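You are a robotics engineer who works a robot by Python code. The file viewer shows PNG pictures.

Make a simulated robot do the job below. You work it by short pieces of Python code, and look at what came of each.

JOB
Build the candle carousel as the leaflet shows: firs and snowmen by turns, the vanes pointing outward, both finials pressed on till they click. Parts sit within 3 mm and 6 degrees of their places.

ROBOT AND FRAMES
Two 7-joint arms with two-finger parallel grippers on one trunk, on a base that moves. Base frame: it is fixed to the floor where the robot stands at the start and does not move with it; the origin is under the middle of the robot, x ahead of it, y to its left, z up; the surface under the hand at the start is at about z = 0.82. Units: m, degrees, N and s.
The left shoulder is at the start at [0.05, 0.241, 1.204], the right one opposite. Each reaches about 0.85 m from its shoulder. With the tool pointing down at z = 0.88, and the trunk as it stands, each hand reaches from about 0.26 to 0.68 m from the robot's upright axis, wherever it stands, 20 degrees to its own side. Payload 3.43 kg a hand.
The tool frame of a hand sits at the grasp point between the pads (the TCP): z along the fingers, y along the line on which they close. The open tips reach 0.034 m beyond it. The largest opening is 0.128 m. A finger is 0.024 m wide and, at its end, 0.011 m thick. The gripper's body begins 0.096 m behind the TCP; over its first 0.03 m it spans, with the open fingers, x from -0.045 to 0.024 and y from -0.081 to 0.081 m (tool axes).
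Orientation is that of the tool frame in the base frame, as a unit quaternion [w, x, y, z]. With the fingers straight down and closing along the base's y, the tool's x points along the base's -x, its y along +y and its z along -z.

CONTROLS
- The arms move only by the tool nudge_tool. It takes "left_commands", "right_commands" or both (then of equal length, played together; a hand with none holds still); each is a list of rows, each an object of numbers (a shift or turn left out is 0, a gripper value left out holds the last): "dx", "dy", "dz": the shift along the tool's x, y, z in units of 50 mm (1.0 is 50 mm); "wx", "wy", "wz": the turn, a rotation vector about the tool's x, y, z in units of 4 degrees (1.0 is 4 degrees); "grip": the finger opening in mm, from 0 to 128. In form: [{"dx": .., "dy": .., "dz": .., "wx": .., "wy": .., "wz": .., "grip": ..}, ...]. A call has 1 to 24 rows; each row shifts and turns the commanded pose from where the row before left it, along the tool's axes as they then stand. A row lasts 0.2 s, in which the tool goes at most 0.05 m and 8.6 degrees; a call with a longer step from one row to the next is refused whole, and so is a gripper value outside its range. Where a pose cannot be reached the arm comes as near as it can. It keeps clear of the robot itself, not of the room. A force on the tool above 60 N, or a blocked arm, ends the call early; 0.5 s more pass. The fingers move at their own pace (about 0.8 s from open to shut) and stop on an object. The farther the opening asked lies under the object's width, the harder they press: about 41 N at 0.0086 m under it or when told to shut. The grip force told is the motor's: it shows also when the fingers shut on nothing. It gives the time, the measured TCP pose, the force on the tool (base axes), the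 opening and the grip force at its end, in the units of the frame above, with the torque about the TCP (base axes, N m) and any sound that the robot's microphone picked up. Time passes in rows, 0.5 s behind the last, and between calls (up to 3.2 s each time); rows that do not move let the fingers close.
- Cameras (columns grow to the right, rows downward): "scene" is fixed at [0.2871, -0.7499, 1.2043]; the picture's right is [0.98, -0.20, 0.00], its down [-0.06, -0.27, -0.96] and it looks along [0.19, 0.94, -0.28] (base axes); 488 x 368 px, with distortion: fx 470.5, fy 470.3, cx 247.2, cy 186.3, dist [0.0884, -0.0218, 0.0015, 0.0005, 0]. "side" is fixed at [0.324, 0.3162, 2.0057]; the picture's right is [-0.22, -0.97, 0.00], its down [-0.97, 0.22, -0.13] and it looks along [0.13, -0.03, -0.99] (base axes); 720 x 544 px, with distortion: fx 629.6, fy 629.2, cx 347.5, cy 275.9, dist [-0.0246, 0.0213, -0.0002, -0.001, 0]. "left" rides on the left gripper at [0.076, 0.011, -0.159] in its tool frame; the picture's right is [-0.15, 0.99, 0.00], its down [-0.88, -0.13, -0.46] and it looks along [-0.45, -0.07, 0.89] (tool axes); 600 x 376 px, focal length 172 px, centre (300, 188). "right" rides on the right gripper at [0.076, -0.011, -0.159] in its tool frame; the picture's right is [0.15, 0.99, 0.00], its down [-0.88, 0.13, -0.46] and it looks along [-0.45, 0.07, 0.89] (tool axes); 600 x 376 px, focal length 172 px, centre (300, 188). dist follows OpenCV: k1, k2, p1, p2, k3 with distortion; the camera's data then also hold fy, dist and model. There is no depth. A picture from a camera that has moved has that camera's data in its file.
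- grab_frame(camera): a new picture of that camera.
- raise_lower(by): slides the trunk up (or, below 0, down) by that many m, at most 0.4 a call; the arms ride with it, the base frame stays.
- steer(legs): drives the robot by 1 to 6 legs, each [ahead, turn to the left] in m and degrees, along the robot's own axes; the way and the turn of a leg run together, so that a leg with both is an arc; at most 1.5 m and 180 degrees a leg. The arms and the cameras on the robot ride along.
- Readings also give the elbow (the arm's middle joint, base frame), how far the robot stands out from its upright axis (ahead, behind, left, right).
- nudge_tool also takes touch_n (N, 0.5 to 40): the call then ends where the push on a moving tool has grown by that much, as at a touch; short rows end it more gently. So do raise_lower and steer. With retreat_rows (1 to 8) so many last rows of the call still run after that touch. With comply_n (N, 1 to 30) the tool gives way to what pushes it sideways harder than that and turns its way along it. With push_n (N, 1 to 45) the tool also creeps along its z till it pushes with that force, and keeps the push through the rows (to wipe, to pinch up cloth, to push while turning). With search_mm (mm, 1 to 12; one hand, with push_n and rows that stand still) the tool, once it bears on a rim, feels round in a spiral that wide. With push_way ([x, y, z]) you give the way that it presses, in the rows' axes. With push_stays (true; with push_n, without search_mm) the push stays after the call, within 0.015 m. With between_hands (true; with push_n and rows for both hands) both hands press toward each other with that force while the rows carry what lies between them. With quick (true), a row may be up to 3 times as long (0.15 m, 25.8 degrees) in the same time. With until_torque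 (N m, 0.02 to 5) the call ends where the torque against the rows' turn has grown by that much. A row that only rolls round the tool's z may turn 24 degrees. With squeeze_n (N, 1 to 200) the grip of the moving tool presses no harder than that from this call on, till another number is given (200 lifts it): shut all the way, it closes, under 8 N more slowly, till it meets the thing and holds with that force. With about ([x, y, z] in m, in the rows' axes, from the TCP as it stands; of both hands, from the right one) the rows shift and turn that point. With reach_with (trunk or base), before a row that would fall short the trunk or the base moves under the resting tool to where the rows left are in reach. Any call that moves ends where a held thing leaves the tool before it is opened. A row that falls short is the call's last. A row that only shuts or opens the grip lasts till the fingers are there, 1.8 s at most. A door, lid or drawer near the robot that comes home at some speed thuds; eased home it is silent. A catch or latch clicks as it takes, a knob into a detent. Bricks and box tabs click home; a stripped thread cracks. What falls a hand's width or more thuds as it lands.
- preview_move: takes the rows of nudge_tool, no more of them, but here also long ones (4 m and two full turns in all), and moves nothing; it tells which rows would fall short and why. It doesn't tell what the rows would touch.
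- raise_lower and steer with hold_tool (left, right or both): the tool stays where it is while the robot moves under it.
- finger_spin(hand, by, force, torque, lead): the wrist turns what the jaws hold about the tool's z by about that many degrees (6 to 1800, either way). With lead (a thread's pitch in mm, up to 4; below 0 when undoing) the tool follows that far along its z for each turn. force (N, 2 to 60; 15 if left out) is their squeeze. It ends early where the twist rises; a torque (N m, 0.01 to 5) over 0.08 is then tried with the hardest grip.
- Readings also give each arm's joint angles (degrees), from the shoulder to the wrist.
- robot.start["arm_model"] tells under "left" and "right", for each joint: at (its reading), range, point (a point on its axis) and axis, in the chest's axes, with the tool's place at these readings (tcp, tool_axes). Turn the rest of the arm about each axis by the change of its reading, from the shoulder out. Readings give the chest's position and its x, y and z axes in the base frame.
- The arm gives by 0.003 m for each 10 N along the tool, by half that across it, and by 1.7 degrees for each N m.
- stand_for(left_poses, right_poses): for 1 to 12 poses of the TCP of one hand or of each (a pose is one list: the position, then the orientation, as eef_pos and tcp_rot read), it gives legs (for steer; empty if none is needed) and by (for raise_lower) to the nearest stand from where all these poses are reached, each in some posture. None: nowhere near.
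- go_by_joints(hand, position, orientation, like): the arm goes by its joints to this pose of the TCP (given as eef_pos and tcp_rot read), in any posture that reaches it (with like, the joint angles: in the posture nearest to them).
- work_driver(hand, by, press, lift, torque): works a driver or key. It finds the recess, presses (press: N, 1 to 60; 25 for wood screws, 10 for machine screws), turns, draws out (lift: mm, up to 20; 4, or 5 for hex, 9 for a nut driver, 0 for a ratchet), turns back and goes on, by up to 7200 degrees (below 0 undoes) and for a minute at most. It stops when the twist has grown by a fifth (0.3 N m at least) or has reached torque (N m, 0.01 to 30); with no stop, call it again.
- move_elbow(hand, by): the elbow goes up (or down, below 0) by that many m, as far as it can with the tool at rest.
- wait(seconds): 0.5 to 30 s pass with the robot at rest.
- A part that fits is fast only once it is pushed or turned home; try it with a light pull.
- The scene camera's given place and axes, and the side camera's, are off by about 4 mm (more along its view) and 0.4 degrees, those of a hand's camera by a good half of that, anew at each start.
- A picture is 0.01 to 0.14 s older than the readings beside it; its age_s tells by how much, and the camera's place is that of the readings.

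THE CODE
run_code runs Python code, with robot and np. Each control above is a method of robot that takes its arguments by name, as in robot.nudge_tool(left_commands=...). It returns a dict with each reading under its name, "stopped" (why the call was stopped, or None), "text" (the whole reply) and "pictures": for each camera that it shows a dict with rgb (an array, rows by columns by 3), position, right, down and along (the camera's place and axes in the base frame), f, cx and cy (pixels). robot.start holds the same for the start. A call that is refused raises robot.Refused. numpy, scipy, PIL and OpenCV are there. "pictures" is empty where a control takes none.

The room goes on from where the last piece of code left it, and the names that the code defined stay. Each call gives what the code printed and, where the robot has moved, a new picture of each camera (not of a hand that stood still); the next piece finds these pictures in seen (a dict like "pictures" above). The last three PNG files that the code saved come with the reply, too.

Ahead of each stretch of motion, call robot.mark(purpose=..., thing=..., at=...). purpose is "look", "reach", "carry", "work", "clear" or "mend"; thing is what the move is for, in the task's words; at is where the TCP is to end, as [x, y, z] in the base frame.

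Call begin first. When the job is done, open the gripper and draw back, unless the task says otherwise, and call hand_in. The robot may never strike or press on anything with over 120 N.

Request:
begin()

```text
The code runs in /workdir/runs/start0.
time_s: 0.0
left_eef_pos: [0.3197, 0.1921, 1.1616]
left_tcp_rot: [0.001, 0.0, 1.0, -0.002]
left_force: [-0.3, -0.4, -0.5]
left_torque: [0.0, 0.02, -0.01]
left_opening: 0.1278
left_finger_force: 0.0
left_joint angles: [118.0, 50.1, -81.1, 120.9, 122.1, -105.5, 76.7]
left_elbow: [0.2381, 0.464, 1.3065]
right_eef_pos: [0.4358, -0.0654, 1.1178]
right_tcp_rot: [0.001, 0.0, 1.0, 0.0]
right_force: [-0.4, 0.0, -0.4]
right_torque: [-0.02, 0.01, 0.01]
right_opening: 0.128
right_finger_force: 0.1
right_joint angles: [98.8, 20.7, -73.8, 92.7, -80.3, 108.7, -105.2]
right_elbow: [0.3424, -0.3313, 1.2529]
trunk travel left (down, up): [-0.375, 0.026]
robot x, y, heading: [-0.0014, 0.0024, -0.1]
stands out: [0.481, 0.28, 0.529, 0.398]
chest position: [0.0001, 0.0004, 1.2053]
chest axes: [[1.0, 0.0, 0.0], [0.0, 1.0, 0.0], [0.0, 0.0, 1.0]]
at 0 s; pictures: scene, right, left, side
```

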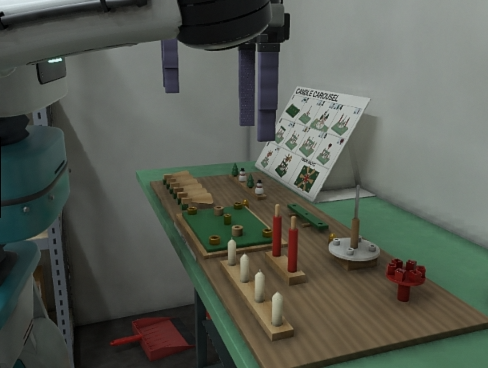

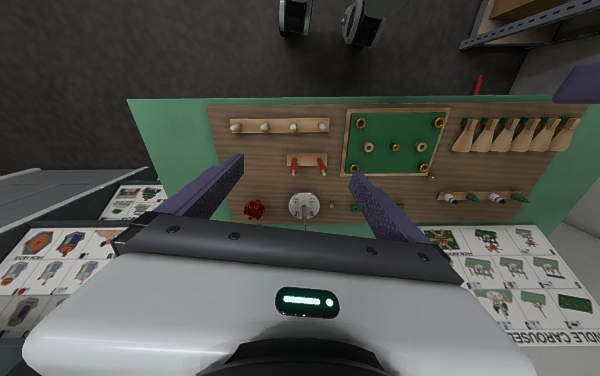

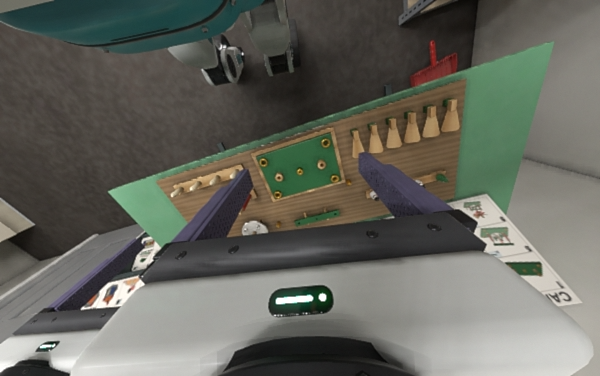

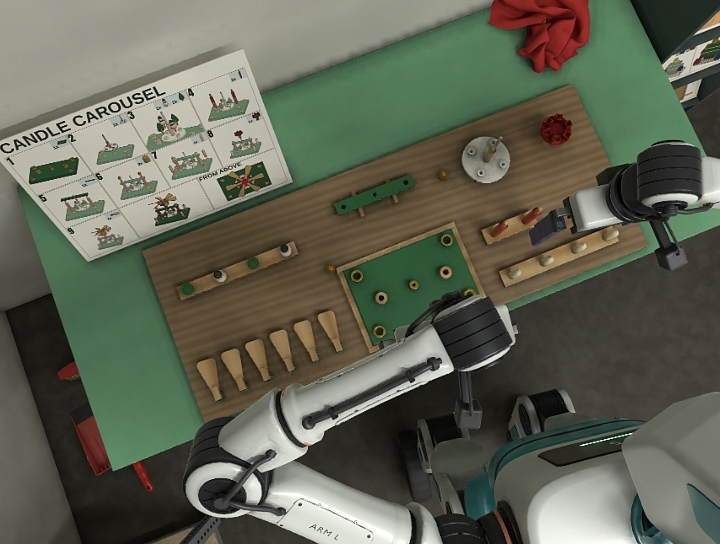

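```python
from PIL import Image
import cv2, os, json
print(robot.start.keys())
P=robot.start['pictures']
for k,v in P.items():
    print(k,{a:(b if a!='rgb' else b.shape) for a,b in v.items()})
print(json.dumps(robot.start['arm_model'],default=lambda o:np.asarray(o).tolist()))
def crop(img,box,s,name):
    im=Image.fromarray(np.asarray(img).astype(np.uint8)).crop(box)
    im=im.resize((int(im.width*s),int(im.height*s)),Image.LANCZOS)
    im.save(name)
crop(P['side']['rgb'],(0,40,310,280),4.5,'a.png')
crop(P['scene']['rgb'],(240,75,380,215),8,'b.png')
crop(P['right']['rgb'],(400,210,600,376),6,'c.png')
```

```text
dict_keys(['stopped', 'text', 'time_s', 'left_eef_pos', 'left_tcp_rot', 'left_force', 'left_torque', 'left_opening', 'left_finger_force', 'left_joint angles', 'left_elbow', 'right_eef_pos', 'right_tcp_rot', 'right_force', 'right_torque', 'right_opening', 'right_finger_force', 'right_joint angles', 'right_elbow', 'trunk travel left (down, up)', 'robot x, y, heading', 'stands out', 'chest position', 'chest axes', 'pictures', 'arm_model'])
scene {'position': array([ 0.2871, -0.7499,  1.2043]), 'right': array([ 0.9802, -0.198 ,  0.    ]), 'down': array([-0.0554, -0.274 , -0.9601]), 'along': array([ 0.1901,  0.9411, -0.2796]), 'f': 470.5, 'cx': 247.2, 'cy': 186.3, 'fy': 470.3, 'dist': array([ 0.0884, -0.0218,  0.0015,  0.0005,  0.    ]), 'model': 'radial', 'age_s': 0.097, 'rgb': (368, 488, 3)}
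right {'position': array([ 0.3596, -0.0751,  1.2768]), 'right': array([-1.470e-01,  9.891e-01, -5.000e-04]), 'down': array([0.8804, 0.1311, 0.4558]), 'along': array([ 0.4509,  0.0666, -0.8901]), 'f': 172.2, 'cx': 300.0, 'cy': 188.0, 'age_s': 0.038, 'rgb': (376, 600, 3)}
left {'position': array([0.2437, 0.2016, 1.3213]), 'right': array([ 0.1449,  0.9895, -0.0021]), 'down': array([ 0.8819, -0.1281,  0.4537]), 'along': array([ 0.4486, -0.0676, -0.8912]), 'f': 172.2, 'cx': 300.0, 'cy': 188.0, 'age_s': 0.02, 'rgb': (376, 600, 3)}
side {'position': array([0.324 , 0.3162, 2.0057]), 'right': array([-0.2227, -0.9749,  0.    ]), 'down': array([-0.9667,  0.2208, -0.1296]), 'along': array([ 0.1263, -0.0289, -0.9916]), 'f': 629.6, 'cx': 347.5, 'cy': 275.9, 'fy': 629.2, 'dist': array([-0.0246,  0.0213, -0.0002, -0.001 ,  0.    ]), 'model': 'radial', 'age_s': 0.112, 'rgb': (544, 720, 3)}
{"left": {"at": [118.02, 50.15, -81.07, 120.87, 122.13, -105.48, 76.69], "range": [[-66.0, 170.0], [-23.0, 147.0], [-147.0, 147.0], [2.0, 144.0], [-164.0, 164.0], [-115.0, 115.0], [-172.0, 172.0]], "point": [[0.05, 0.1768, 0.0], [0.05, 0.2412, 0.0], [0.1026, 0.3125, 0.028], [0.2373, 0.4665, 0.1032], [0.2744, 0.3832, 0.1393], [0.3196, 0.192, 0.1941], [0.3196, 0.1919, 0.1391]], "axis": [[0.0, -1.0, 0.0], [-0.4698, 0.0, 0.8828], [-0.5657, -0.7677, -0.3011], [0.5694, -0.0995, -0.816], [-0.2217, 0.9373, -0.269], [-0.9732, -0.23, 0.0007], [0.0002, 0.0023, 1.0]], "slides": [false, false, false, false, false, false, false], "tcp": [0.3196, 0.1914, -0.0419], "tool_axes": [[-1.0, 0.0002, 0.0002], [0.0002, 1.0, -0.0023], [-0.0002, -0.0023, -1.0]]}, "right": {"at": [98.84, 20.7, -73.82, 92.74, -80.32, 108.68, -105.19], "range": [[-66.0, 170.0], [-23.0, 147.0], [-147.0, 147.0], [2.0, 144.0], [-164.0, 164.0], [-115.0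, 115.0], [-172.0, 172.0]], "point": [[0.05, -0.1767, 0.0], [0.05, -0.2411, 0.0], [0.136, -0.274, 0.0134], [0.3424, -0.3328, 0.0511], [0.385, -0.2512, 0.0851], [0.4356, -0.0647, 0.1504], [0.4356, -0.0647, 0.0954]], "axis": [[0.0, -1.0, 0.0], [0.1537, 0.0, -0.9881], [0.9243, -0.3535, 0.1438], [-0.245, -0.2607, 0.9338], [0.2481, 0.9142, 0.3203], [-0.9651, 0.262, 0.0], [0.0, 0.0, -1.0]], "slides": [false, false, false, false, false, false, false], "tcp": [0.4356, -0.0647, -0.0856], "tool_axes": [[-1.0, -0.0001, 0.0], [-0.0001, 1.0, 0.0], [0.0, 0.0, -1.0]]}}
at 0 s; pictures: a.png, b.png, c.png
```

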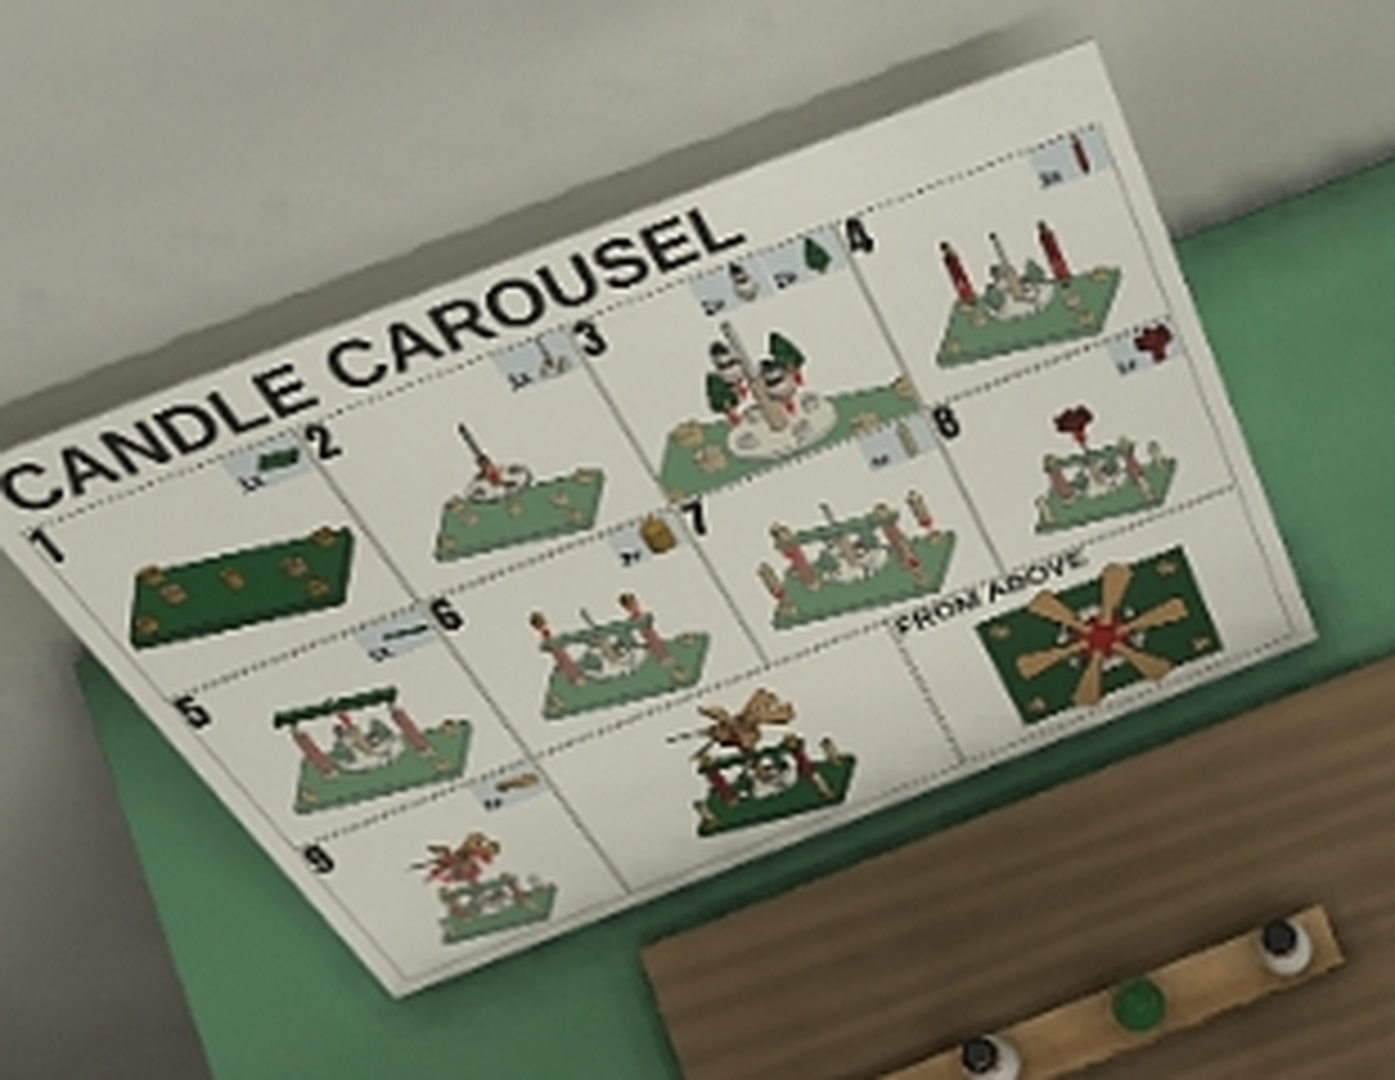

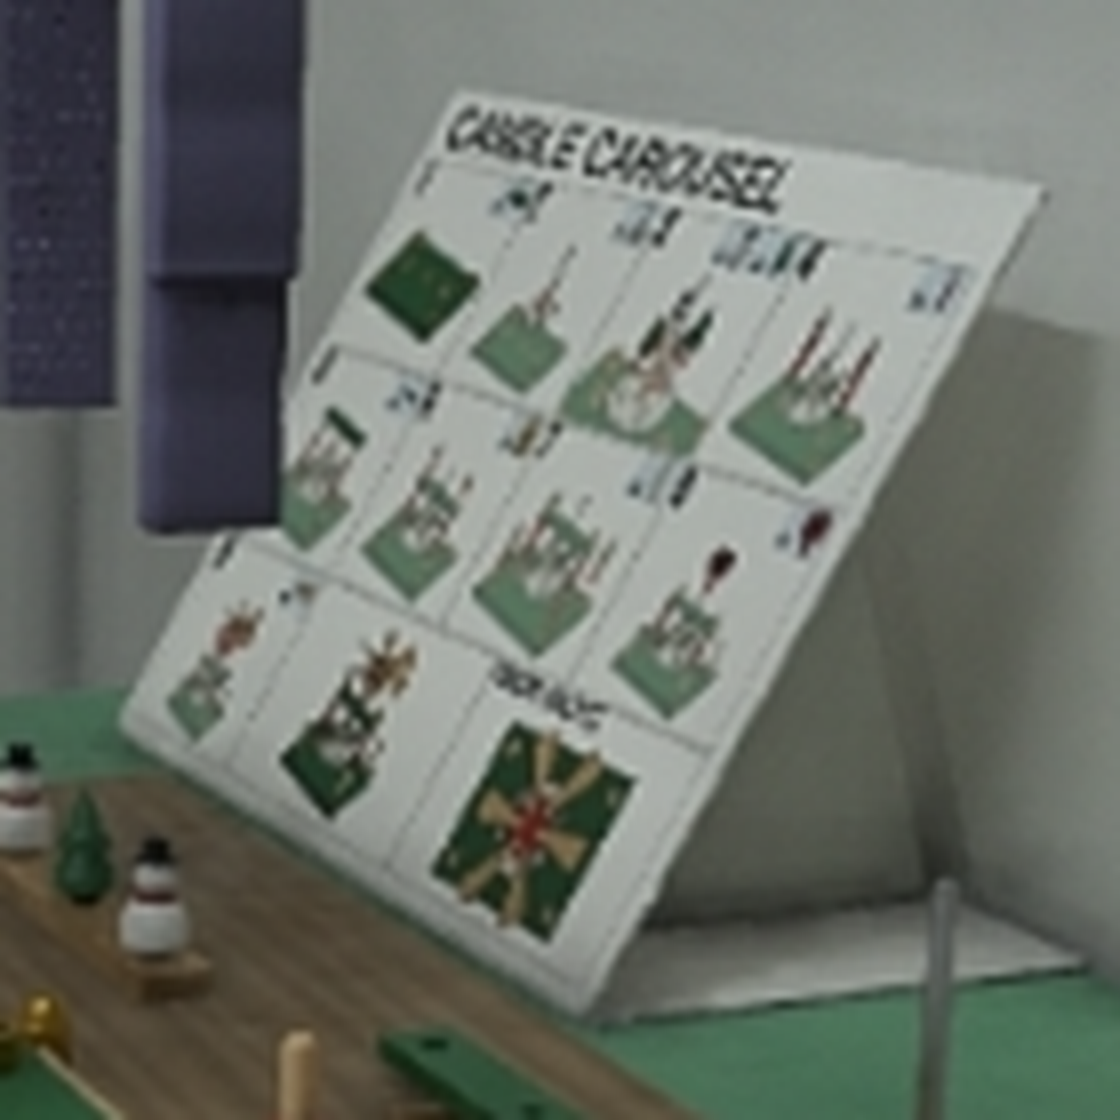

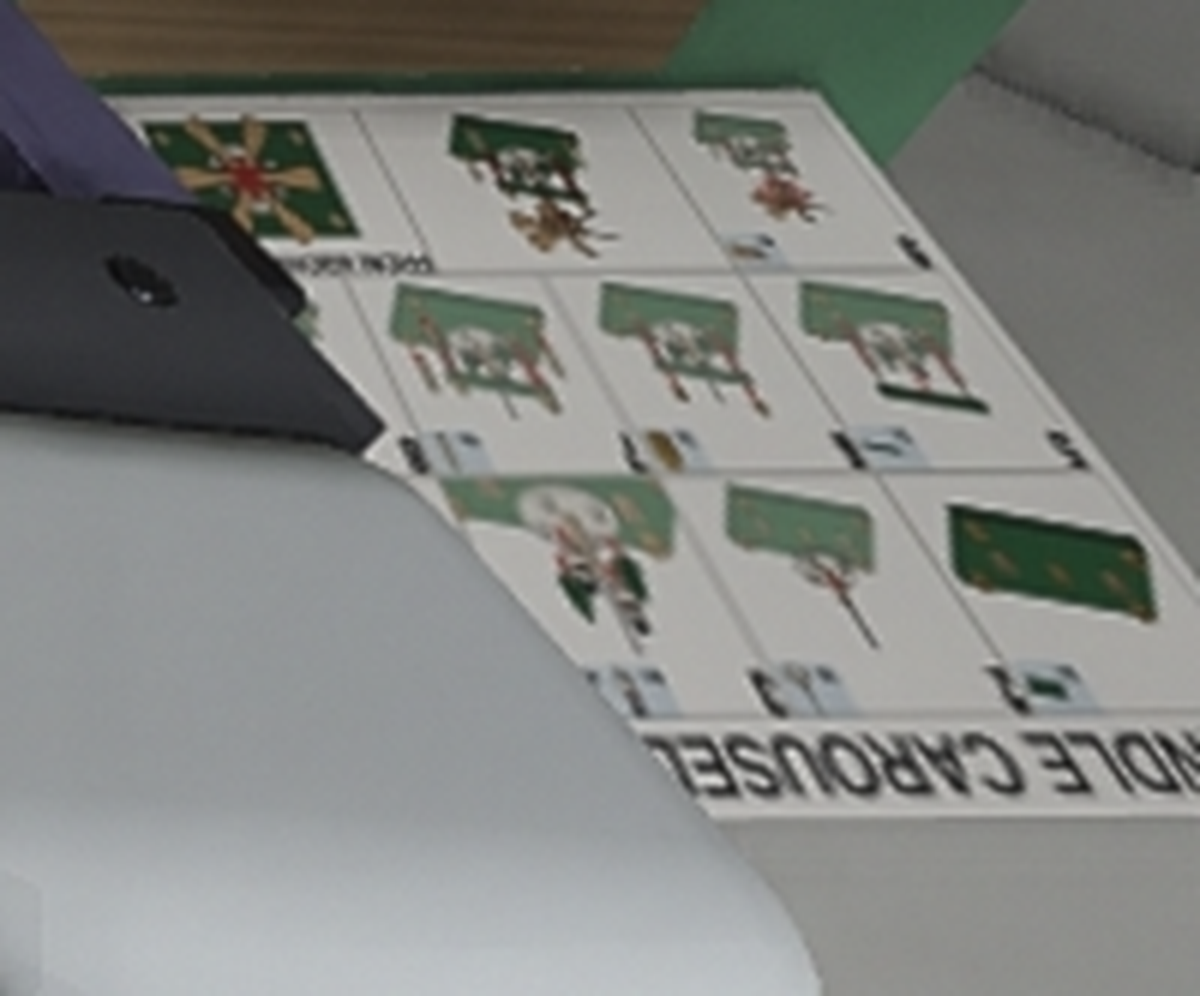

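```python
def grab(cam,n=4):
    ims=[]
    for i in range(n):
        r=robot.grab_frame(camera=cam)
        p=r['pictures'][cam]
        ims.append(p['rgb'].astype(np.float32))
    q=dict(p); q['rgb']=np.mean(ims,0)
    q['sd']=np.std(ims,0).mean()
    return q
S0=grab('side',6); C0=grab('scene',6); R0=grab('right',4); L0=grab('left',4)
print(S0['sd'],C0['sd'],R0['sd'],L0['sd'])
def crop(img,box,s,name,gain=1.0):
    im=Image.fromarray(np.clip(np.asarray(img)*gain,0,255).astype(np.uint8)).crop(box)
    im=im.resize((int(im.width*s),int(im.height*s)),Image.BICUBIC)
    im.save(name)
crop(S0['rgb'],(310,80,660,360),4,'a.png',1.3)
crop(S0['rgb'],(140,200,400,420),5,'b.png',1.3)
crop(C0['rgb'],(140,150,440,350),5,'c.png',1.4)
```

```text
0.66569424 0.66347015 1.5551012 1.4376583
at 0 s; pictures: a.png, b.png, c.png
```

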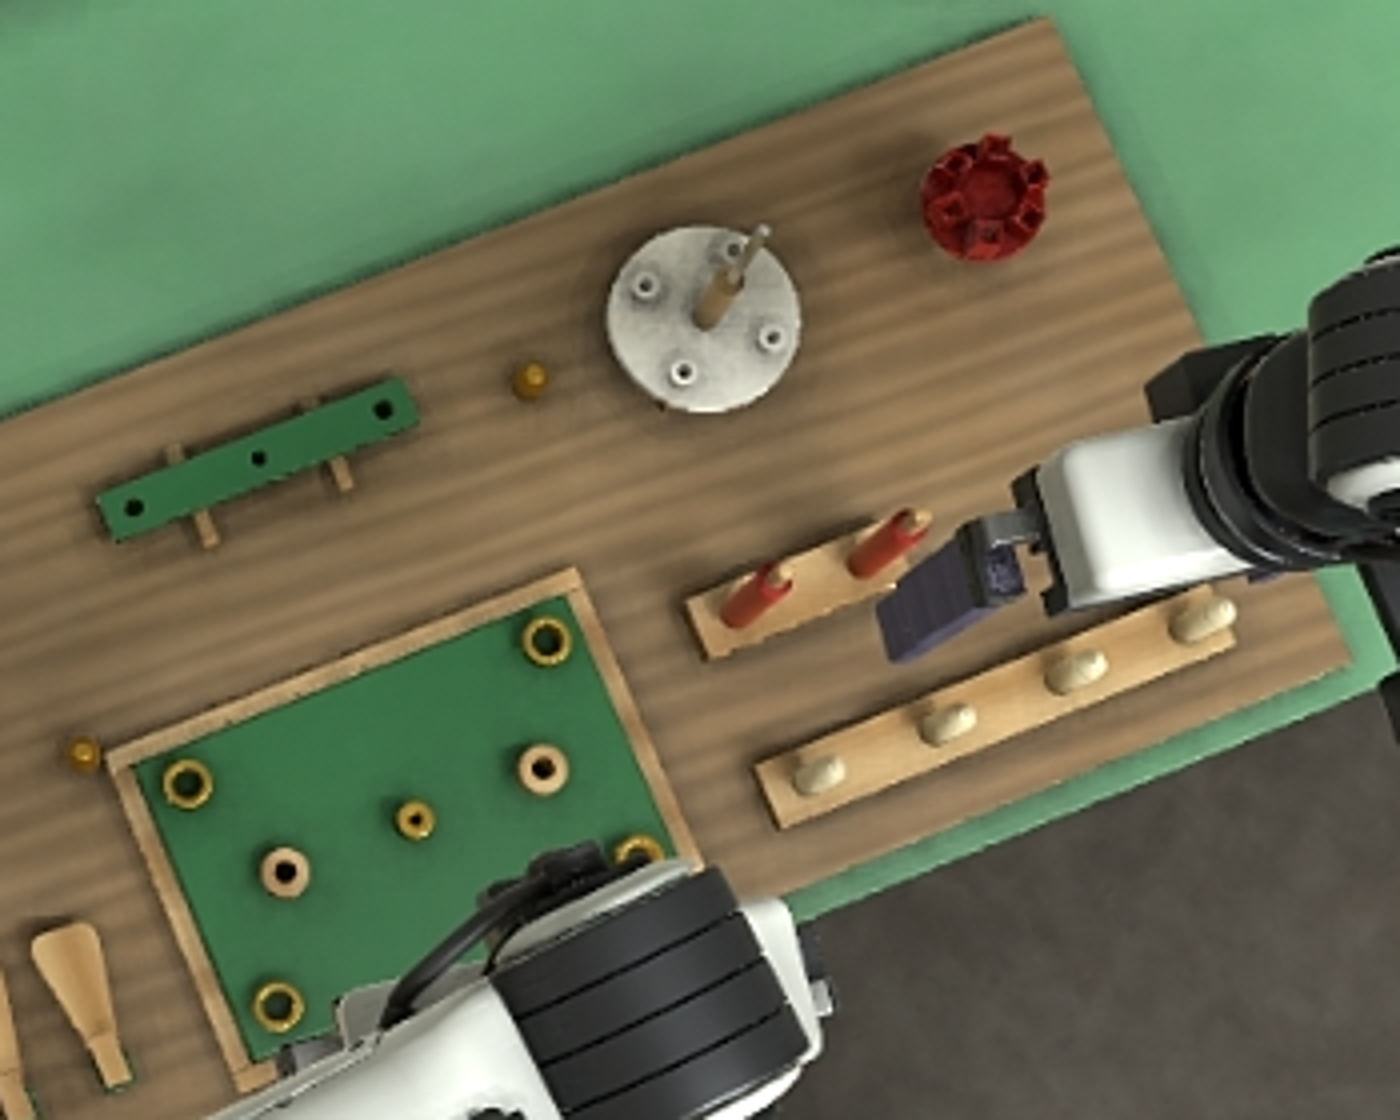

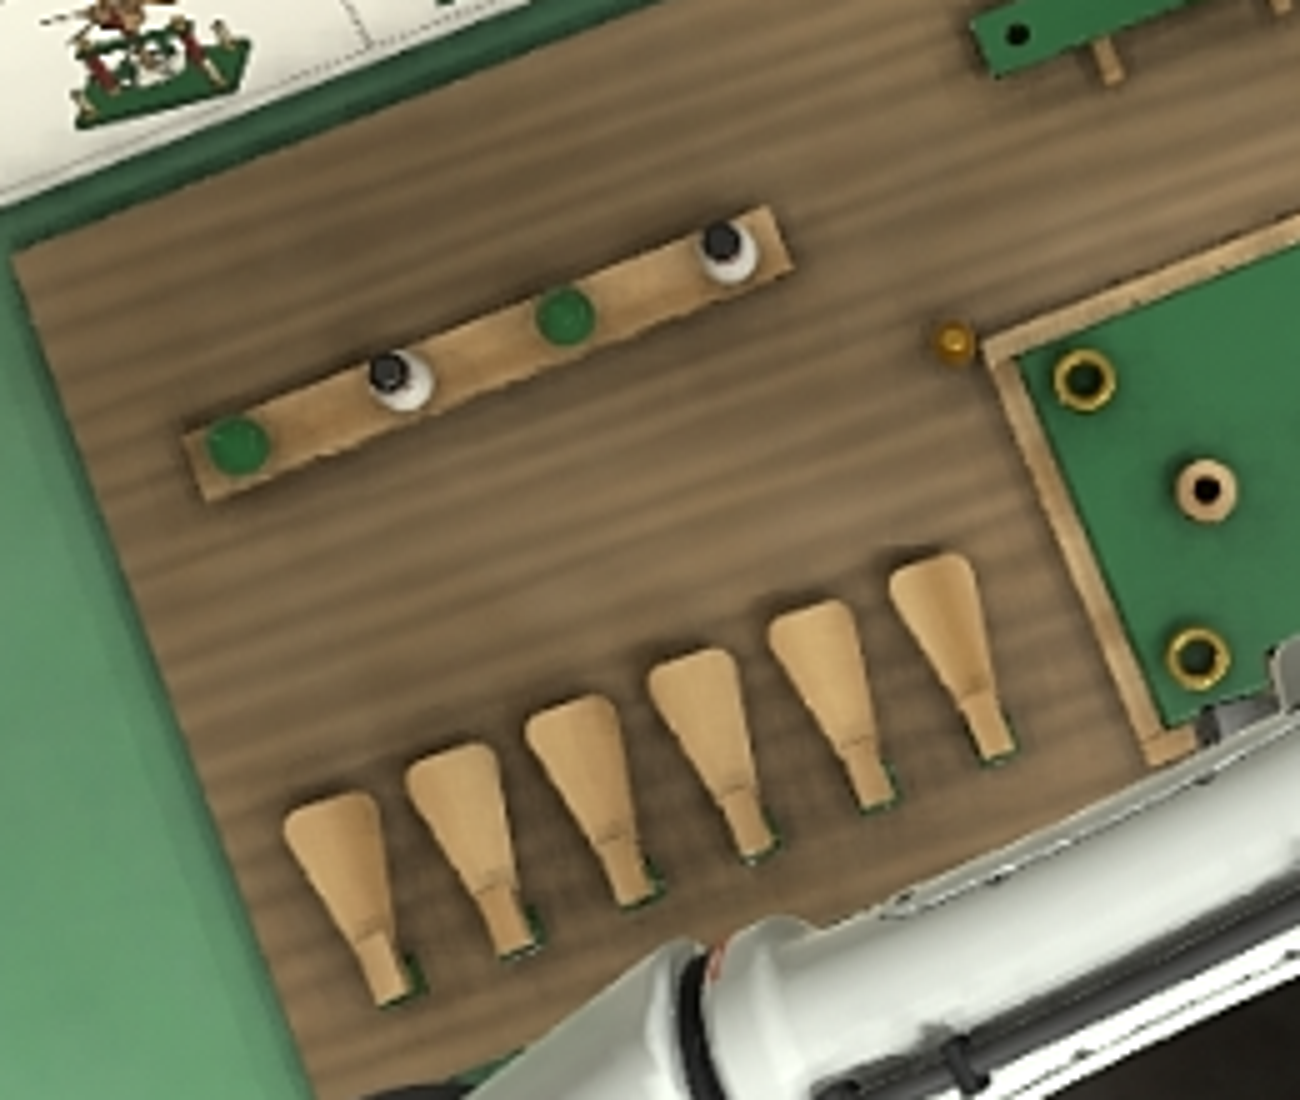

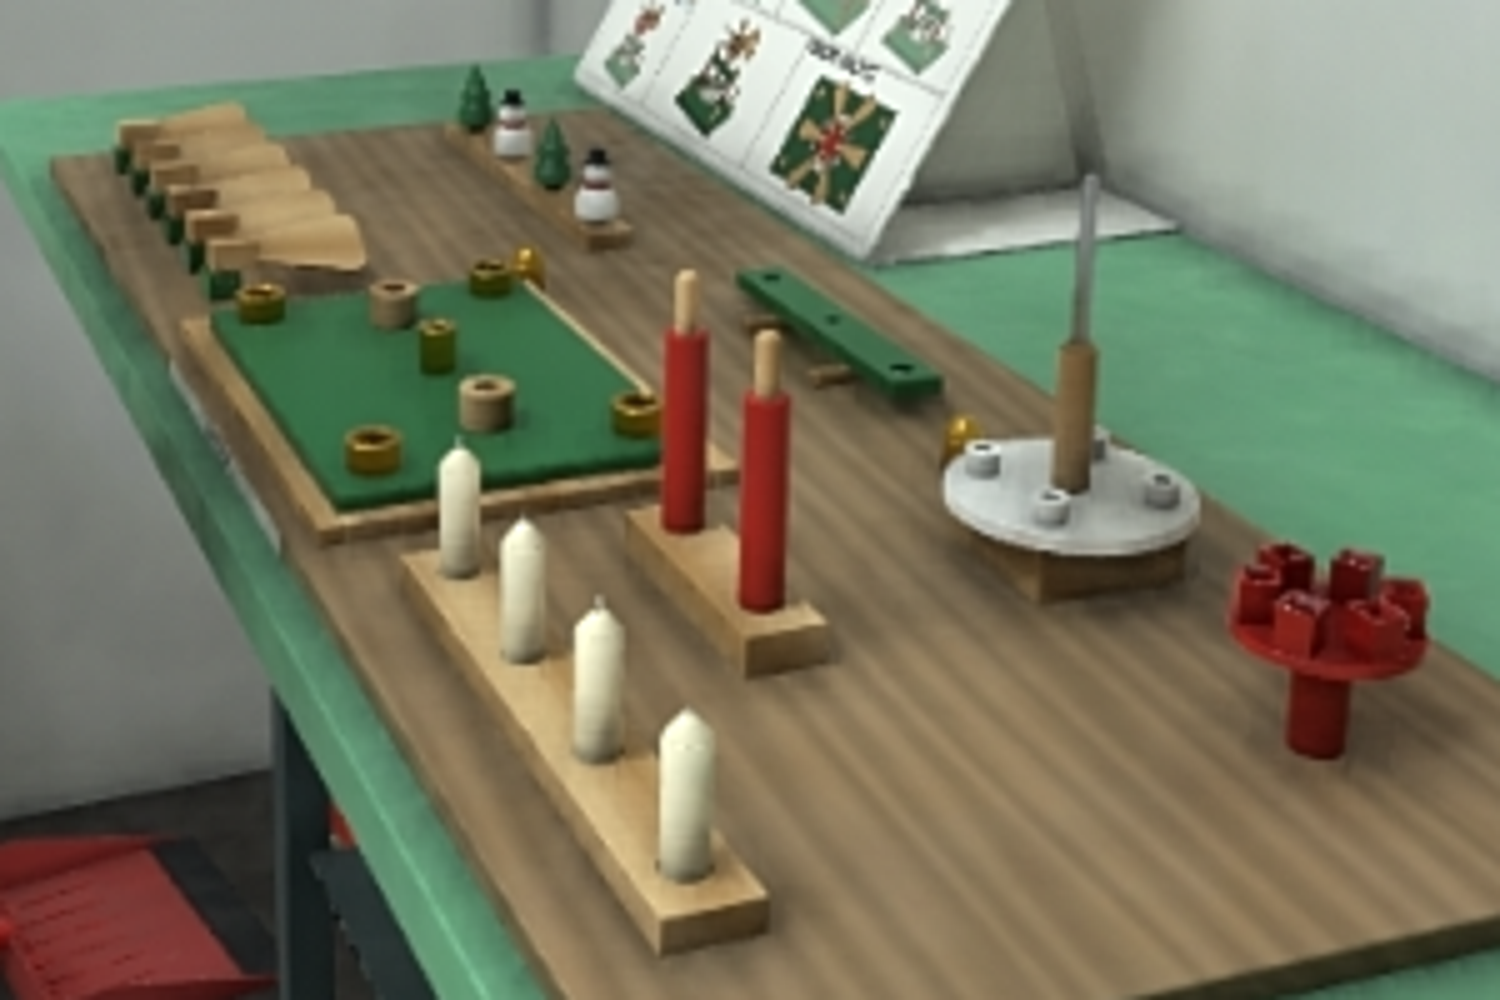

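```python
crop(R0['rgb'],(200,90,460,240),5.5,'a.png',1.5)
crop(R0['rgb'],(400,90,600,230),7,'b.png',1.5)
crop(L0['rgb'],(230,80,480,240),6,'c.png',1.4)
```

```text
at 0 s; pictures: a.png, b.png, c.png
```

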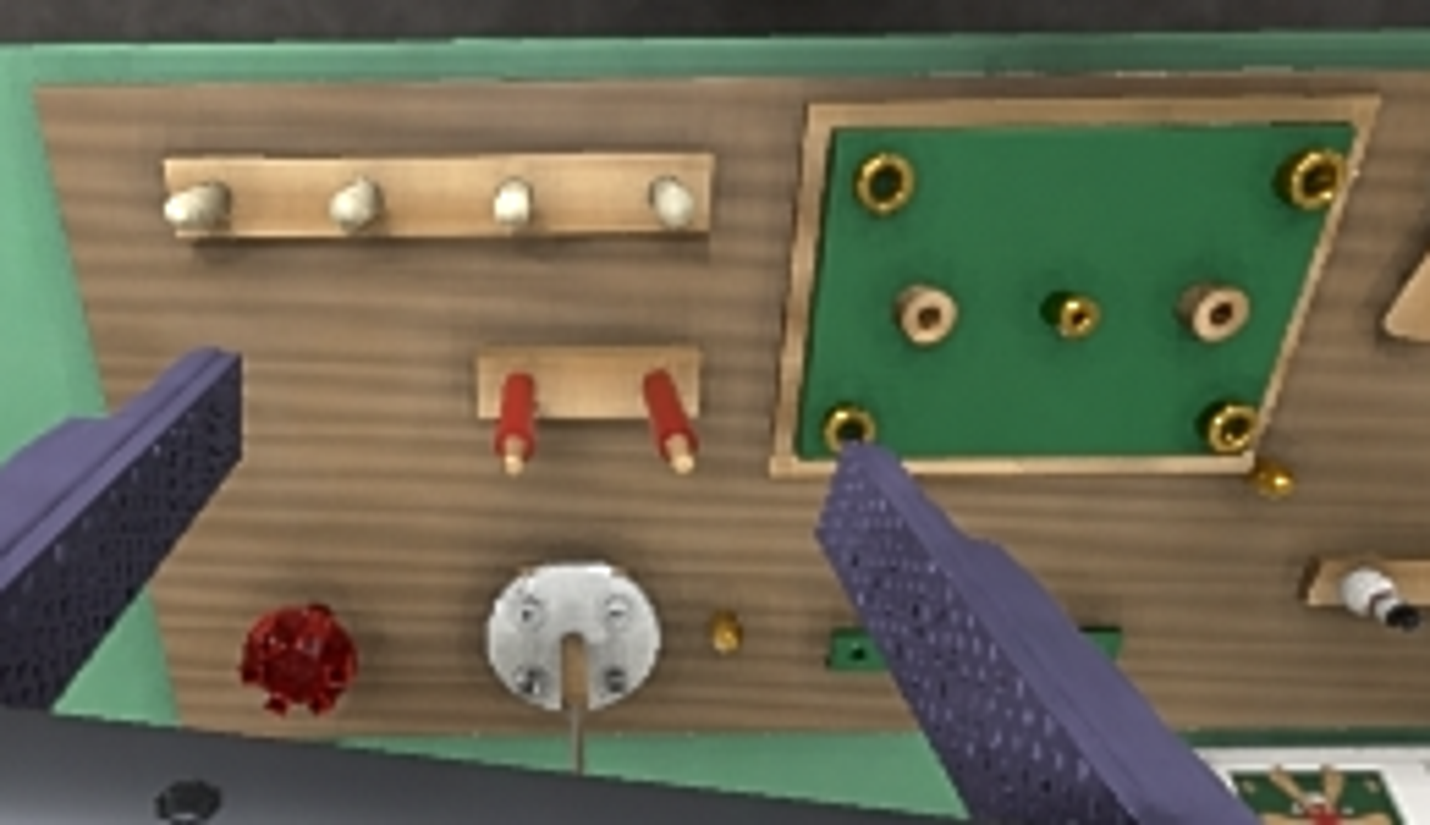

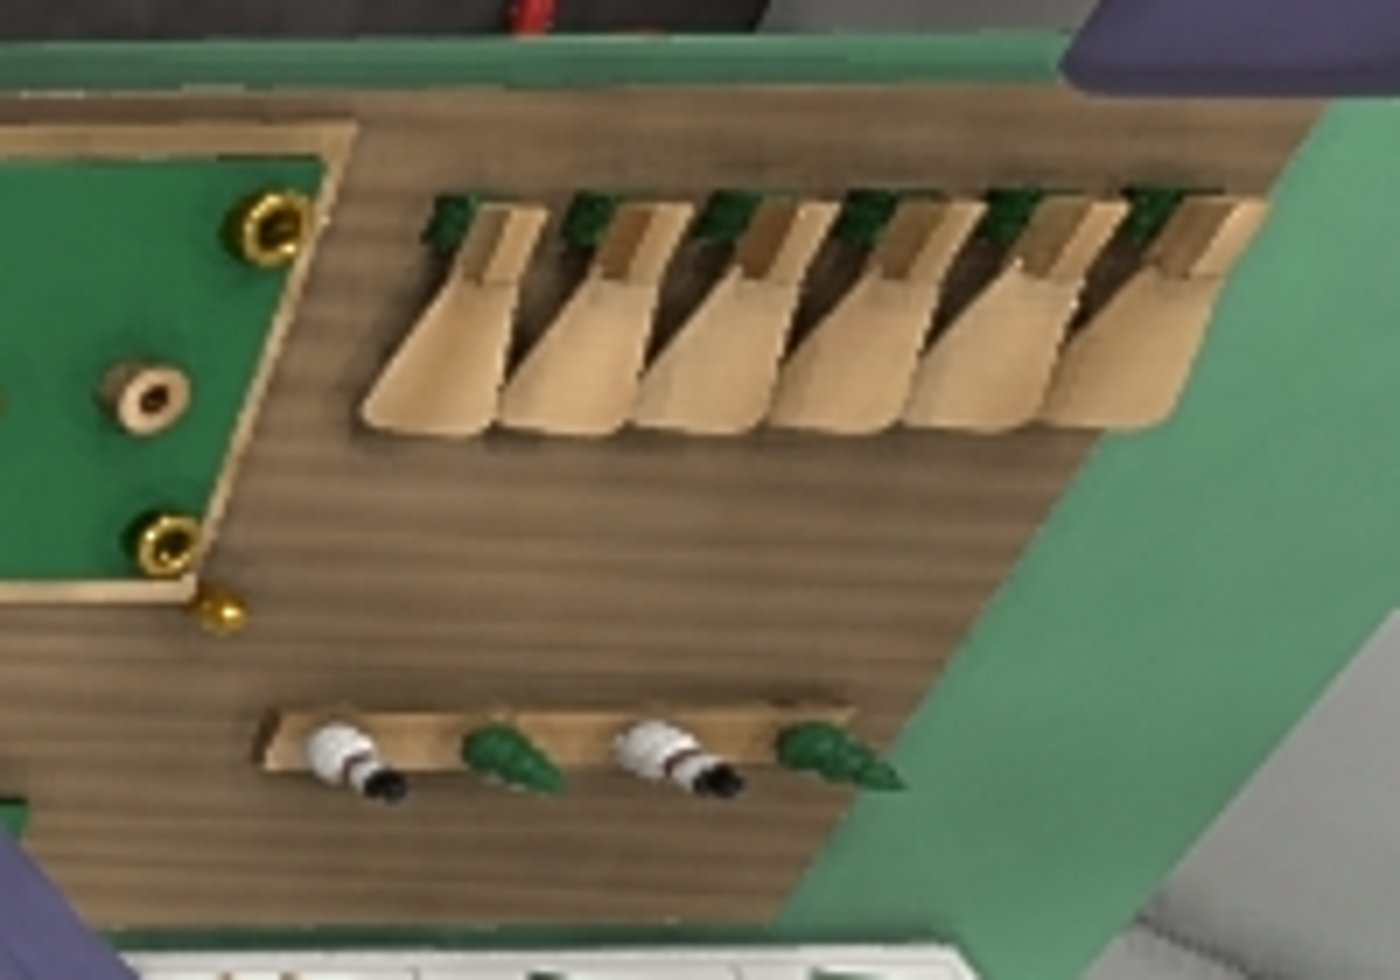

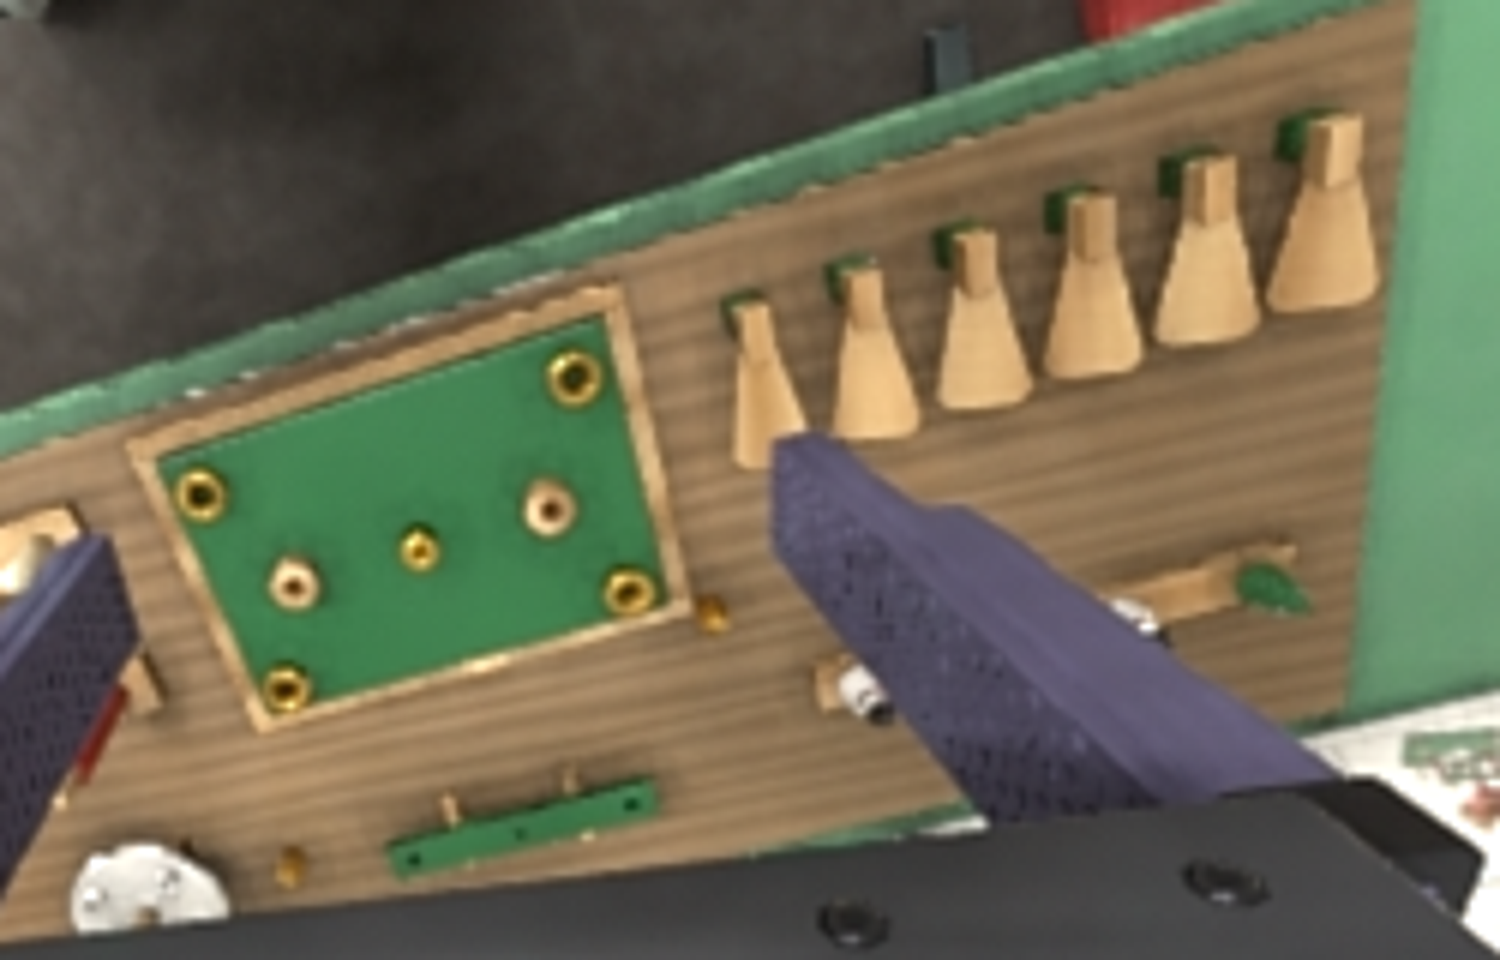

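```python
from scipy.spatial.transform import Rotation as Rot
from scipy.optimize import least_squares
np.set_printoptions(precision=4,suppress=True,linewidth=160)
def camR(c): 
    M=np.array([c['right'],c['down'],c['along']]).T
    U,_,V=np.linalg.svd(M); return U@V
def mkcam(c,d=None):
    R=camR(c); p=np.array(c['position'],float)
    if d is not None:
        p=p+R@d[:3]; R=R@Rot.from_rotvec(d[3:6]).as_matrix()
    return dict(R=R,p=p,f=c['f'],fy=c.get('fy',c['f']),cx=c['cx'],cy=c['cy'],dist=c.get('dist',None),rgb=c.get('rgb'))
def proj(c,X):
    X=np.atleast_2d(X); Y=(X-c['p'])@c['R']
    x=Y[:,0]/Y[:,2]; y=Y[:,1]/Y[:,2]
    if c['dist'] is not None:
        k1,k2,p1,p2,k3=c['dist']; r2=x*x+y*y; g=1+k1*r2+k2*r2*r2+k3*r2**3
        x,y=x*g+2*p1*x*y+p2*(r2+2*x*x), y*g+p1*(r2+2*y*y)+2*p2*x*y
    return np.stack([c['f']*x+c['cx'],c['fy']*y+c['cy']],1)
def ray(c,uv):
    uv=np.atleast_2d(np.array(uv,float))
    xd=(uv[:,0]-c['cx'])/c['f']; yd=(uv[:,1]-c['cy'])/c['fy']; x,y=xd.copy(),yd.copy()
    if c['dist'] is not None:
        k1,k2,p1,p2,k3=c['dist']
        for i in range(12):
            r2=x*x+y*y; g=1+k1*r2+k2*r2*r2+k3*r2**3
            x=(xd-2*p1*x*y-p2*(r2+2*x*x))/g; y=(yd-p1*(r2+2*y*y)-2*p2*x*y)/g
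    d=np.stack([x,y,np.ones_like(x)],1)@c['R'].T
    return d/np.linalg.norm(d,axis=1)[:,None]
def onz(c,uv,z):
    d=ray(c,uv); return (c['p']+d*((z-c['p'][2])/d[:,2])[:,None]).squeeze()
def tri(lst):
    A=np.zeros((3,3)); b=np.zeros(3)
    for c,uv in lst:
        d=ray(c,uv)[0]; M=np.eye(3)-np.outer(d,d); A+=M; b+=M@c['p']
    return np.linalg.solve(A,b)
sa=lambda x,y:('side',(310+x/4,80+y/4))
sb=lambda x,y:('side',(140+x/5,200+y/5))
sc=lambda x,y:('scene',(140+x/5,150+y/5))
ra=lambda x,y:('right',(200+x/5.5,90+y/5.5))
rb=lambda x,y:('right',(400+x/7,90+y/7))
lc=lambda x,y:('left',(230+x/6,80+y/6))
OBS={
'bush':[sa(415,819),sc(437,324),ra(1077,316),lc(420,550)],
'sockR':[sa(543,769),sc(487,385),ra(928,316),lc(294,585)],
'sockL':[sa(285,872),sc(393,289),ra(1220,313),lc(550,509)],
'cupFR':[sa(546,641),sc(637,401),ra(850,428),lc(286,690)],
'cupFL':[sa(187,783),sc(490,267),ra(1233,427),lc(630,592)],
'cupNL':[sa(278,1006),sc(261,291),ra(1318,179),lc(574,378)],
'cupNR':[sc(373,436),ra(885,183),lc(200,495)],
'beamL':[sa(134,508),sc(769,277),lc(631,803)],
'beamM':[sa(259,458),sc(833,320),lc(521,833)],
'beamR':[sa(383,410),sc(902,369),ra(857,652),lc(415,859)],
'shaft':[sa(763,231),sc(1091,177)],
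'pilL':[sa(783,573),sc(686,273),ra(683,461)],
'pilR':[sa(919,518),sc(768,333),ra(513,461)],
'rsFL':[sa(732,249),sc(1094,431),ra(530,683)],
'rs1':[sa(646,285),sc(982,447),ra(616,680)],
'rs2':[sa(683,372),sc(1052,495),ra(618,611)],
'rs3':[sa(772,338),sc(1162,478),ra(528,613)],
'snow1':[sb(720,241),sc(597,153),rb(390,786)],
'snow2':[sb(388,372),sc(513,93),rb(725,782)],
'fir1':[sc(553,116),rb(567,790)],
'fir2':[sc(476,62),rb(906,787),lc(1312,608)],
'brdFL':[sb(12,253),rb(775,918),lc(1345,710)],
'brdNR':[sa(1355,662),ra(33,88)],
'frNR':[sc(322,527),ra(809,104),lc(126,441)],
'frNL':[sa(240,1092),sc(183,321),ra(1381,95),lc(620,284)],
'frFR':[sa(575,567),ra(770,474),lc(260,730)],
}
RAW={'side':S0,'scene':C0,'right':R0,'left':L0}
cams={k:mkcam(v) for k,v in RAW.items()}
for k,o in OBS.items():
    X=tri([(cams[c],uv) for c,uv in o])
    print(k,X,[(c,(proj(cams[c],X)[0]-uv).round(1)) for c,uv in o])
```

```text
bush [0.4264 0.1704 0.867 ] [('side', array([-0.7,  0.1])), ('scene', array([-2.,  2.])), ('right', array([1.8, 0.4])), ('left', array([-1.2,  1.9]))]
sockR [0.4364 0.1072 0.8633] [('side', array([-0.8, -0.1])), ('scene', array([-2. ,  1.9])), ('right', array([1.5, 0.3])), ('left', array([-1.2,  1.7]))]
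sockL [0.4164 0.2336 0.8627] [('side', array([-0.9,  0.1])), ('scene', array([-2. ,  1.6])), ('right', array([1.6, 0.3])), ('left', array([-1.2,  1.9]))]
cupFR [0.4943 0.0904 0.8586] [('side', array([-0.7,  0.1])), ('scene', array([-1.5,  1.9])), ('right', array([1.4, 0.7])), ('left', array([-1.2,  1.2]))]
cupFL [0.4667 0.2683 0.8581] [('side', array([-1.2,  0.3])), ('scene', array([-1.9,  1.7])), ('right', array([1.6, 0.4])), ('left', array([-1.4,  1.9]))]
cupNL [0.3584 0.25   0.8604] [('side', array([-0.7, -0.2])), ('scene', array([-2.5,  1.5])), ('right', array([1.9, 0.3])), ('left', array([-1.1,  2.2]))]
cupNR [0.3866 0.0733 0.8597] [('scene', array([-2.1,  1.9])), ('right', array([1.7, 0.4])), ('left', array([-0.8,  1.7]))]
beamL [0.6005 0.2642 0.8475] [('side', array([-1.8,  0.6])), ('scene', array([-1.6,  0.9])), ('left', array([-1. ,  1.5]))]
beamM [0.6116 0.2013 0.8474] [('side', array([-1.9,  0.3])), ('scene', array([-1.5,  0.9])), ('left', array([-1. ,  1.3]))]
beamR [0.6222 0.1372 0.8453] [('side', array([-1.3, -0.1])), ('scene', array([-1. ,  1.8])), ('right', array([1.4, 0.2])), ('left', array([-1.4,  1.1]))]
shaft [ 0.6286 -0.0209  0.978 ] [('side', array([ 0.1, -0.4])), ('scene', array([-0.4,  0.1]))]
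pilL [ 0.4888 -0.0031  0.9449] [('side', array([ 1.1, -1. ])), ('scene', array([-1.1,  1. ])), ('right', array([1. , 0.7]))]
pilR [ 0.4988 -0.0669  0.9449] [('side', array([ 1.2, -0.7])), ('scene', array([-1.3,  1. ])), ('right', array([0.9, 0.9]))]
rsFL [ 0.6393 -0.0366  0.8891] [('side', array([3. , 4.6])), ('scene', array([5.4, 0.4])), ('right', array([2.6, 0.9]))]
rs1 [0.63   0.0061 0.874 ] [('side', array([1.7, 7.8])), ('scene', array([12.3, -3.6])), ('right', array([ 2.4, -2.5]))]
rs2 [ 0.6153 -0.0066  0.8524] [('side', array([-1.4, -4.5])), ('scene', array([-7.2,  1.1])), ('right', array([-1.9,  1. ]))]
rs3 [ 0.622  -0.0519  0.8707] [('side', array([ 0.9, -7.4])), ('scene', array([-14.5,   5. ])), ('right', array([-1.5,  4.1]))]
snow1 [0.5446 0.383  0.8785] [('side', array([ 0.6, -1.2])), ('scene', array([-1.2,  1. ])), ('right', array([0.9, 0.9]))]
snow2 [0.5243 0.51   0.8796] [('side', array([ 0.5, -1.2])), ('scene', array([-1.4,  1.1])), ('right', array([1.1, 1.3]))]
fir1 [0.5333 0.4374 0.8868] [('scene', array([-1.1,  0.3])), ('right', array([-0.5,  1. ]))]
fir2 [0.5149 0.5878 0.8769] [('scene', array([-2.,  2.])), ('right', array([2.5, 0.7])), ('left', array([-0.7,  2.5]))]
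brdFL [0.6048 0.6546 0.8294] [('side', array([-1.9,  1.9])), ('right', array([1.2, 0.1])), ('left', array([-2.6,  0.9]))]
brdNR [ 0.4014 -0.2767  0.859 ] [('side', array([ 0.3, -0.3])), ('right', array([ 0.3, -0.2]))]
frNR [0.3622 0.0392 0.8399] [('scene', array([-2.6,  2. ])), ('right', array([1.8, 0.3])), ('left', array([-0.8,  2. ]))]
frNL [0.3243 0.2751 0.8404] [('side', array([-0.8, -0.1])), ('scene', array([-2.6,  1.3])), ('right', array([1.9, 0.6])), ('left', array([-1.3,  2. ]))]
frFR [0.5314 0.0645 0.8279] [('side', array([-2.,  0.])), ('right', array([ 0. , -0.6])), ('left', array([-1. ,  0.5]))]
at 0 s; pictures: none, as the robot has not moved
```

```python
from PIL import ImageDraw
def q2R(q): return Rot.from_quat([q[1],q[2],q[3],q[0]]).as_matrix()
ST=robot.start
def pose(r,h): return np.array(r[h+'_eef_pos']),q2R(r[h+'_tcp_rot'])
def view(c,box,s,name=None,pts=(),lines=(),gain=1.4,grid=0):
    im=Image.fromarray(np.clip(np.asarray(c['rgb'],float)*gain,0,255).astype(np.uint8)).crop(box)
    im=im.resize((int(im.width*s),int(im.height*s)),Image.BICUBIC); d=ImageDraw.Draw(im)
    T=lambda uv:((uv[0]-box[0])*s,(uv[1]-box[1])*s)
    for L in lines:
        col=(0,255,255)
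        if isinstance(L,tuple): L,col=L
        uv=proj(c,np.array(L)); d.line([T(u) for u in uv],fill=col,width=1)
    for X in pts:
        x,y=T(proj(c,X)[0]); d.line([x-5,y,x+5,y],fill=(255,0,255)); d.line([x,y-5,x,y+5],fill=(255,0,255))
    if name: im.save(name)
    return im
def fingerlines(p,R,op):
    out=[]
    for sg in (1,-1):
        y0=sg*op/2; y1=sg*(op/2+0.011)
        Q=np.array([[.012,y0,.034],[-.012,y0,.034],[-.012,y1,.034],[.012,y1,.034],[.012,y0,.034]])
        out.append(Q@R.T+p)
        for x in (.012,-.012):
            out.append(np.array([[x,y0,.034],[x,y0,-.04]])@R.T+p)
    return out
def side_by(ims,name,cols=None):
    cols=cols or len(ims); rows=(len(ims)+cols-1)//cols
    w=max(i.width for i in ims); h=max(i.height for i in ims)
    o=Image.new('RGB',(w*cols,h*rows))
    for k,i in enumerate(ims): o.paste(i,((k%cols)*w,(k//cols)*h))
    o.save(name)
FL=fingerlines(*pose(ST,'left'),.1278); FR=fingerlines(*pose(ST,'right'),.128)
side_by([view(cams['right'],(200,140,270,210),10,lines=FR,gain=2),view(cams['right'],(335,160,405,230),10,lines=FR,gain=2),
view(cams['left'],(200,155,270,225),10,lines=FL,gain=2),view(cams['left'],(340,140,410,210),10,lines=FL,gain=2)],'a.png',2)
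view(cams['scene'],(150,30,300,150),9,'b.png',lines=FL+FR,gain=2)
view(cams['side'],(515,190,645,260),10,'c.png',lines=FL+FR,gain=2)
```

```text
at 0 s; pictures: a.png, b.png, c.png
```

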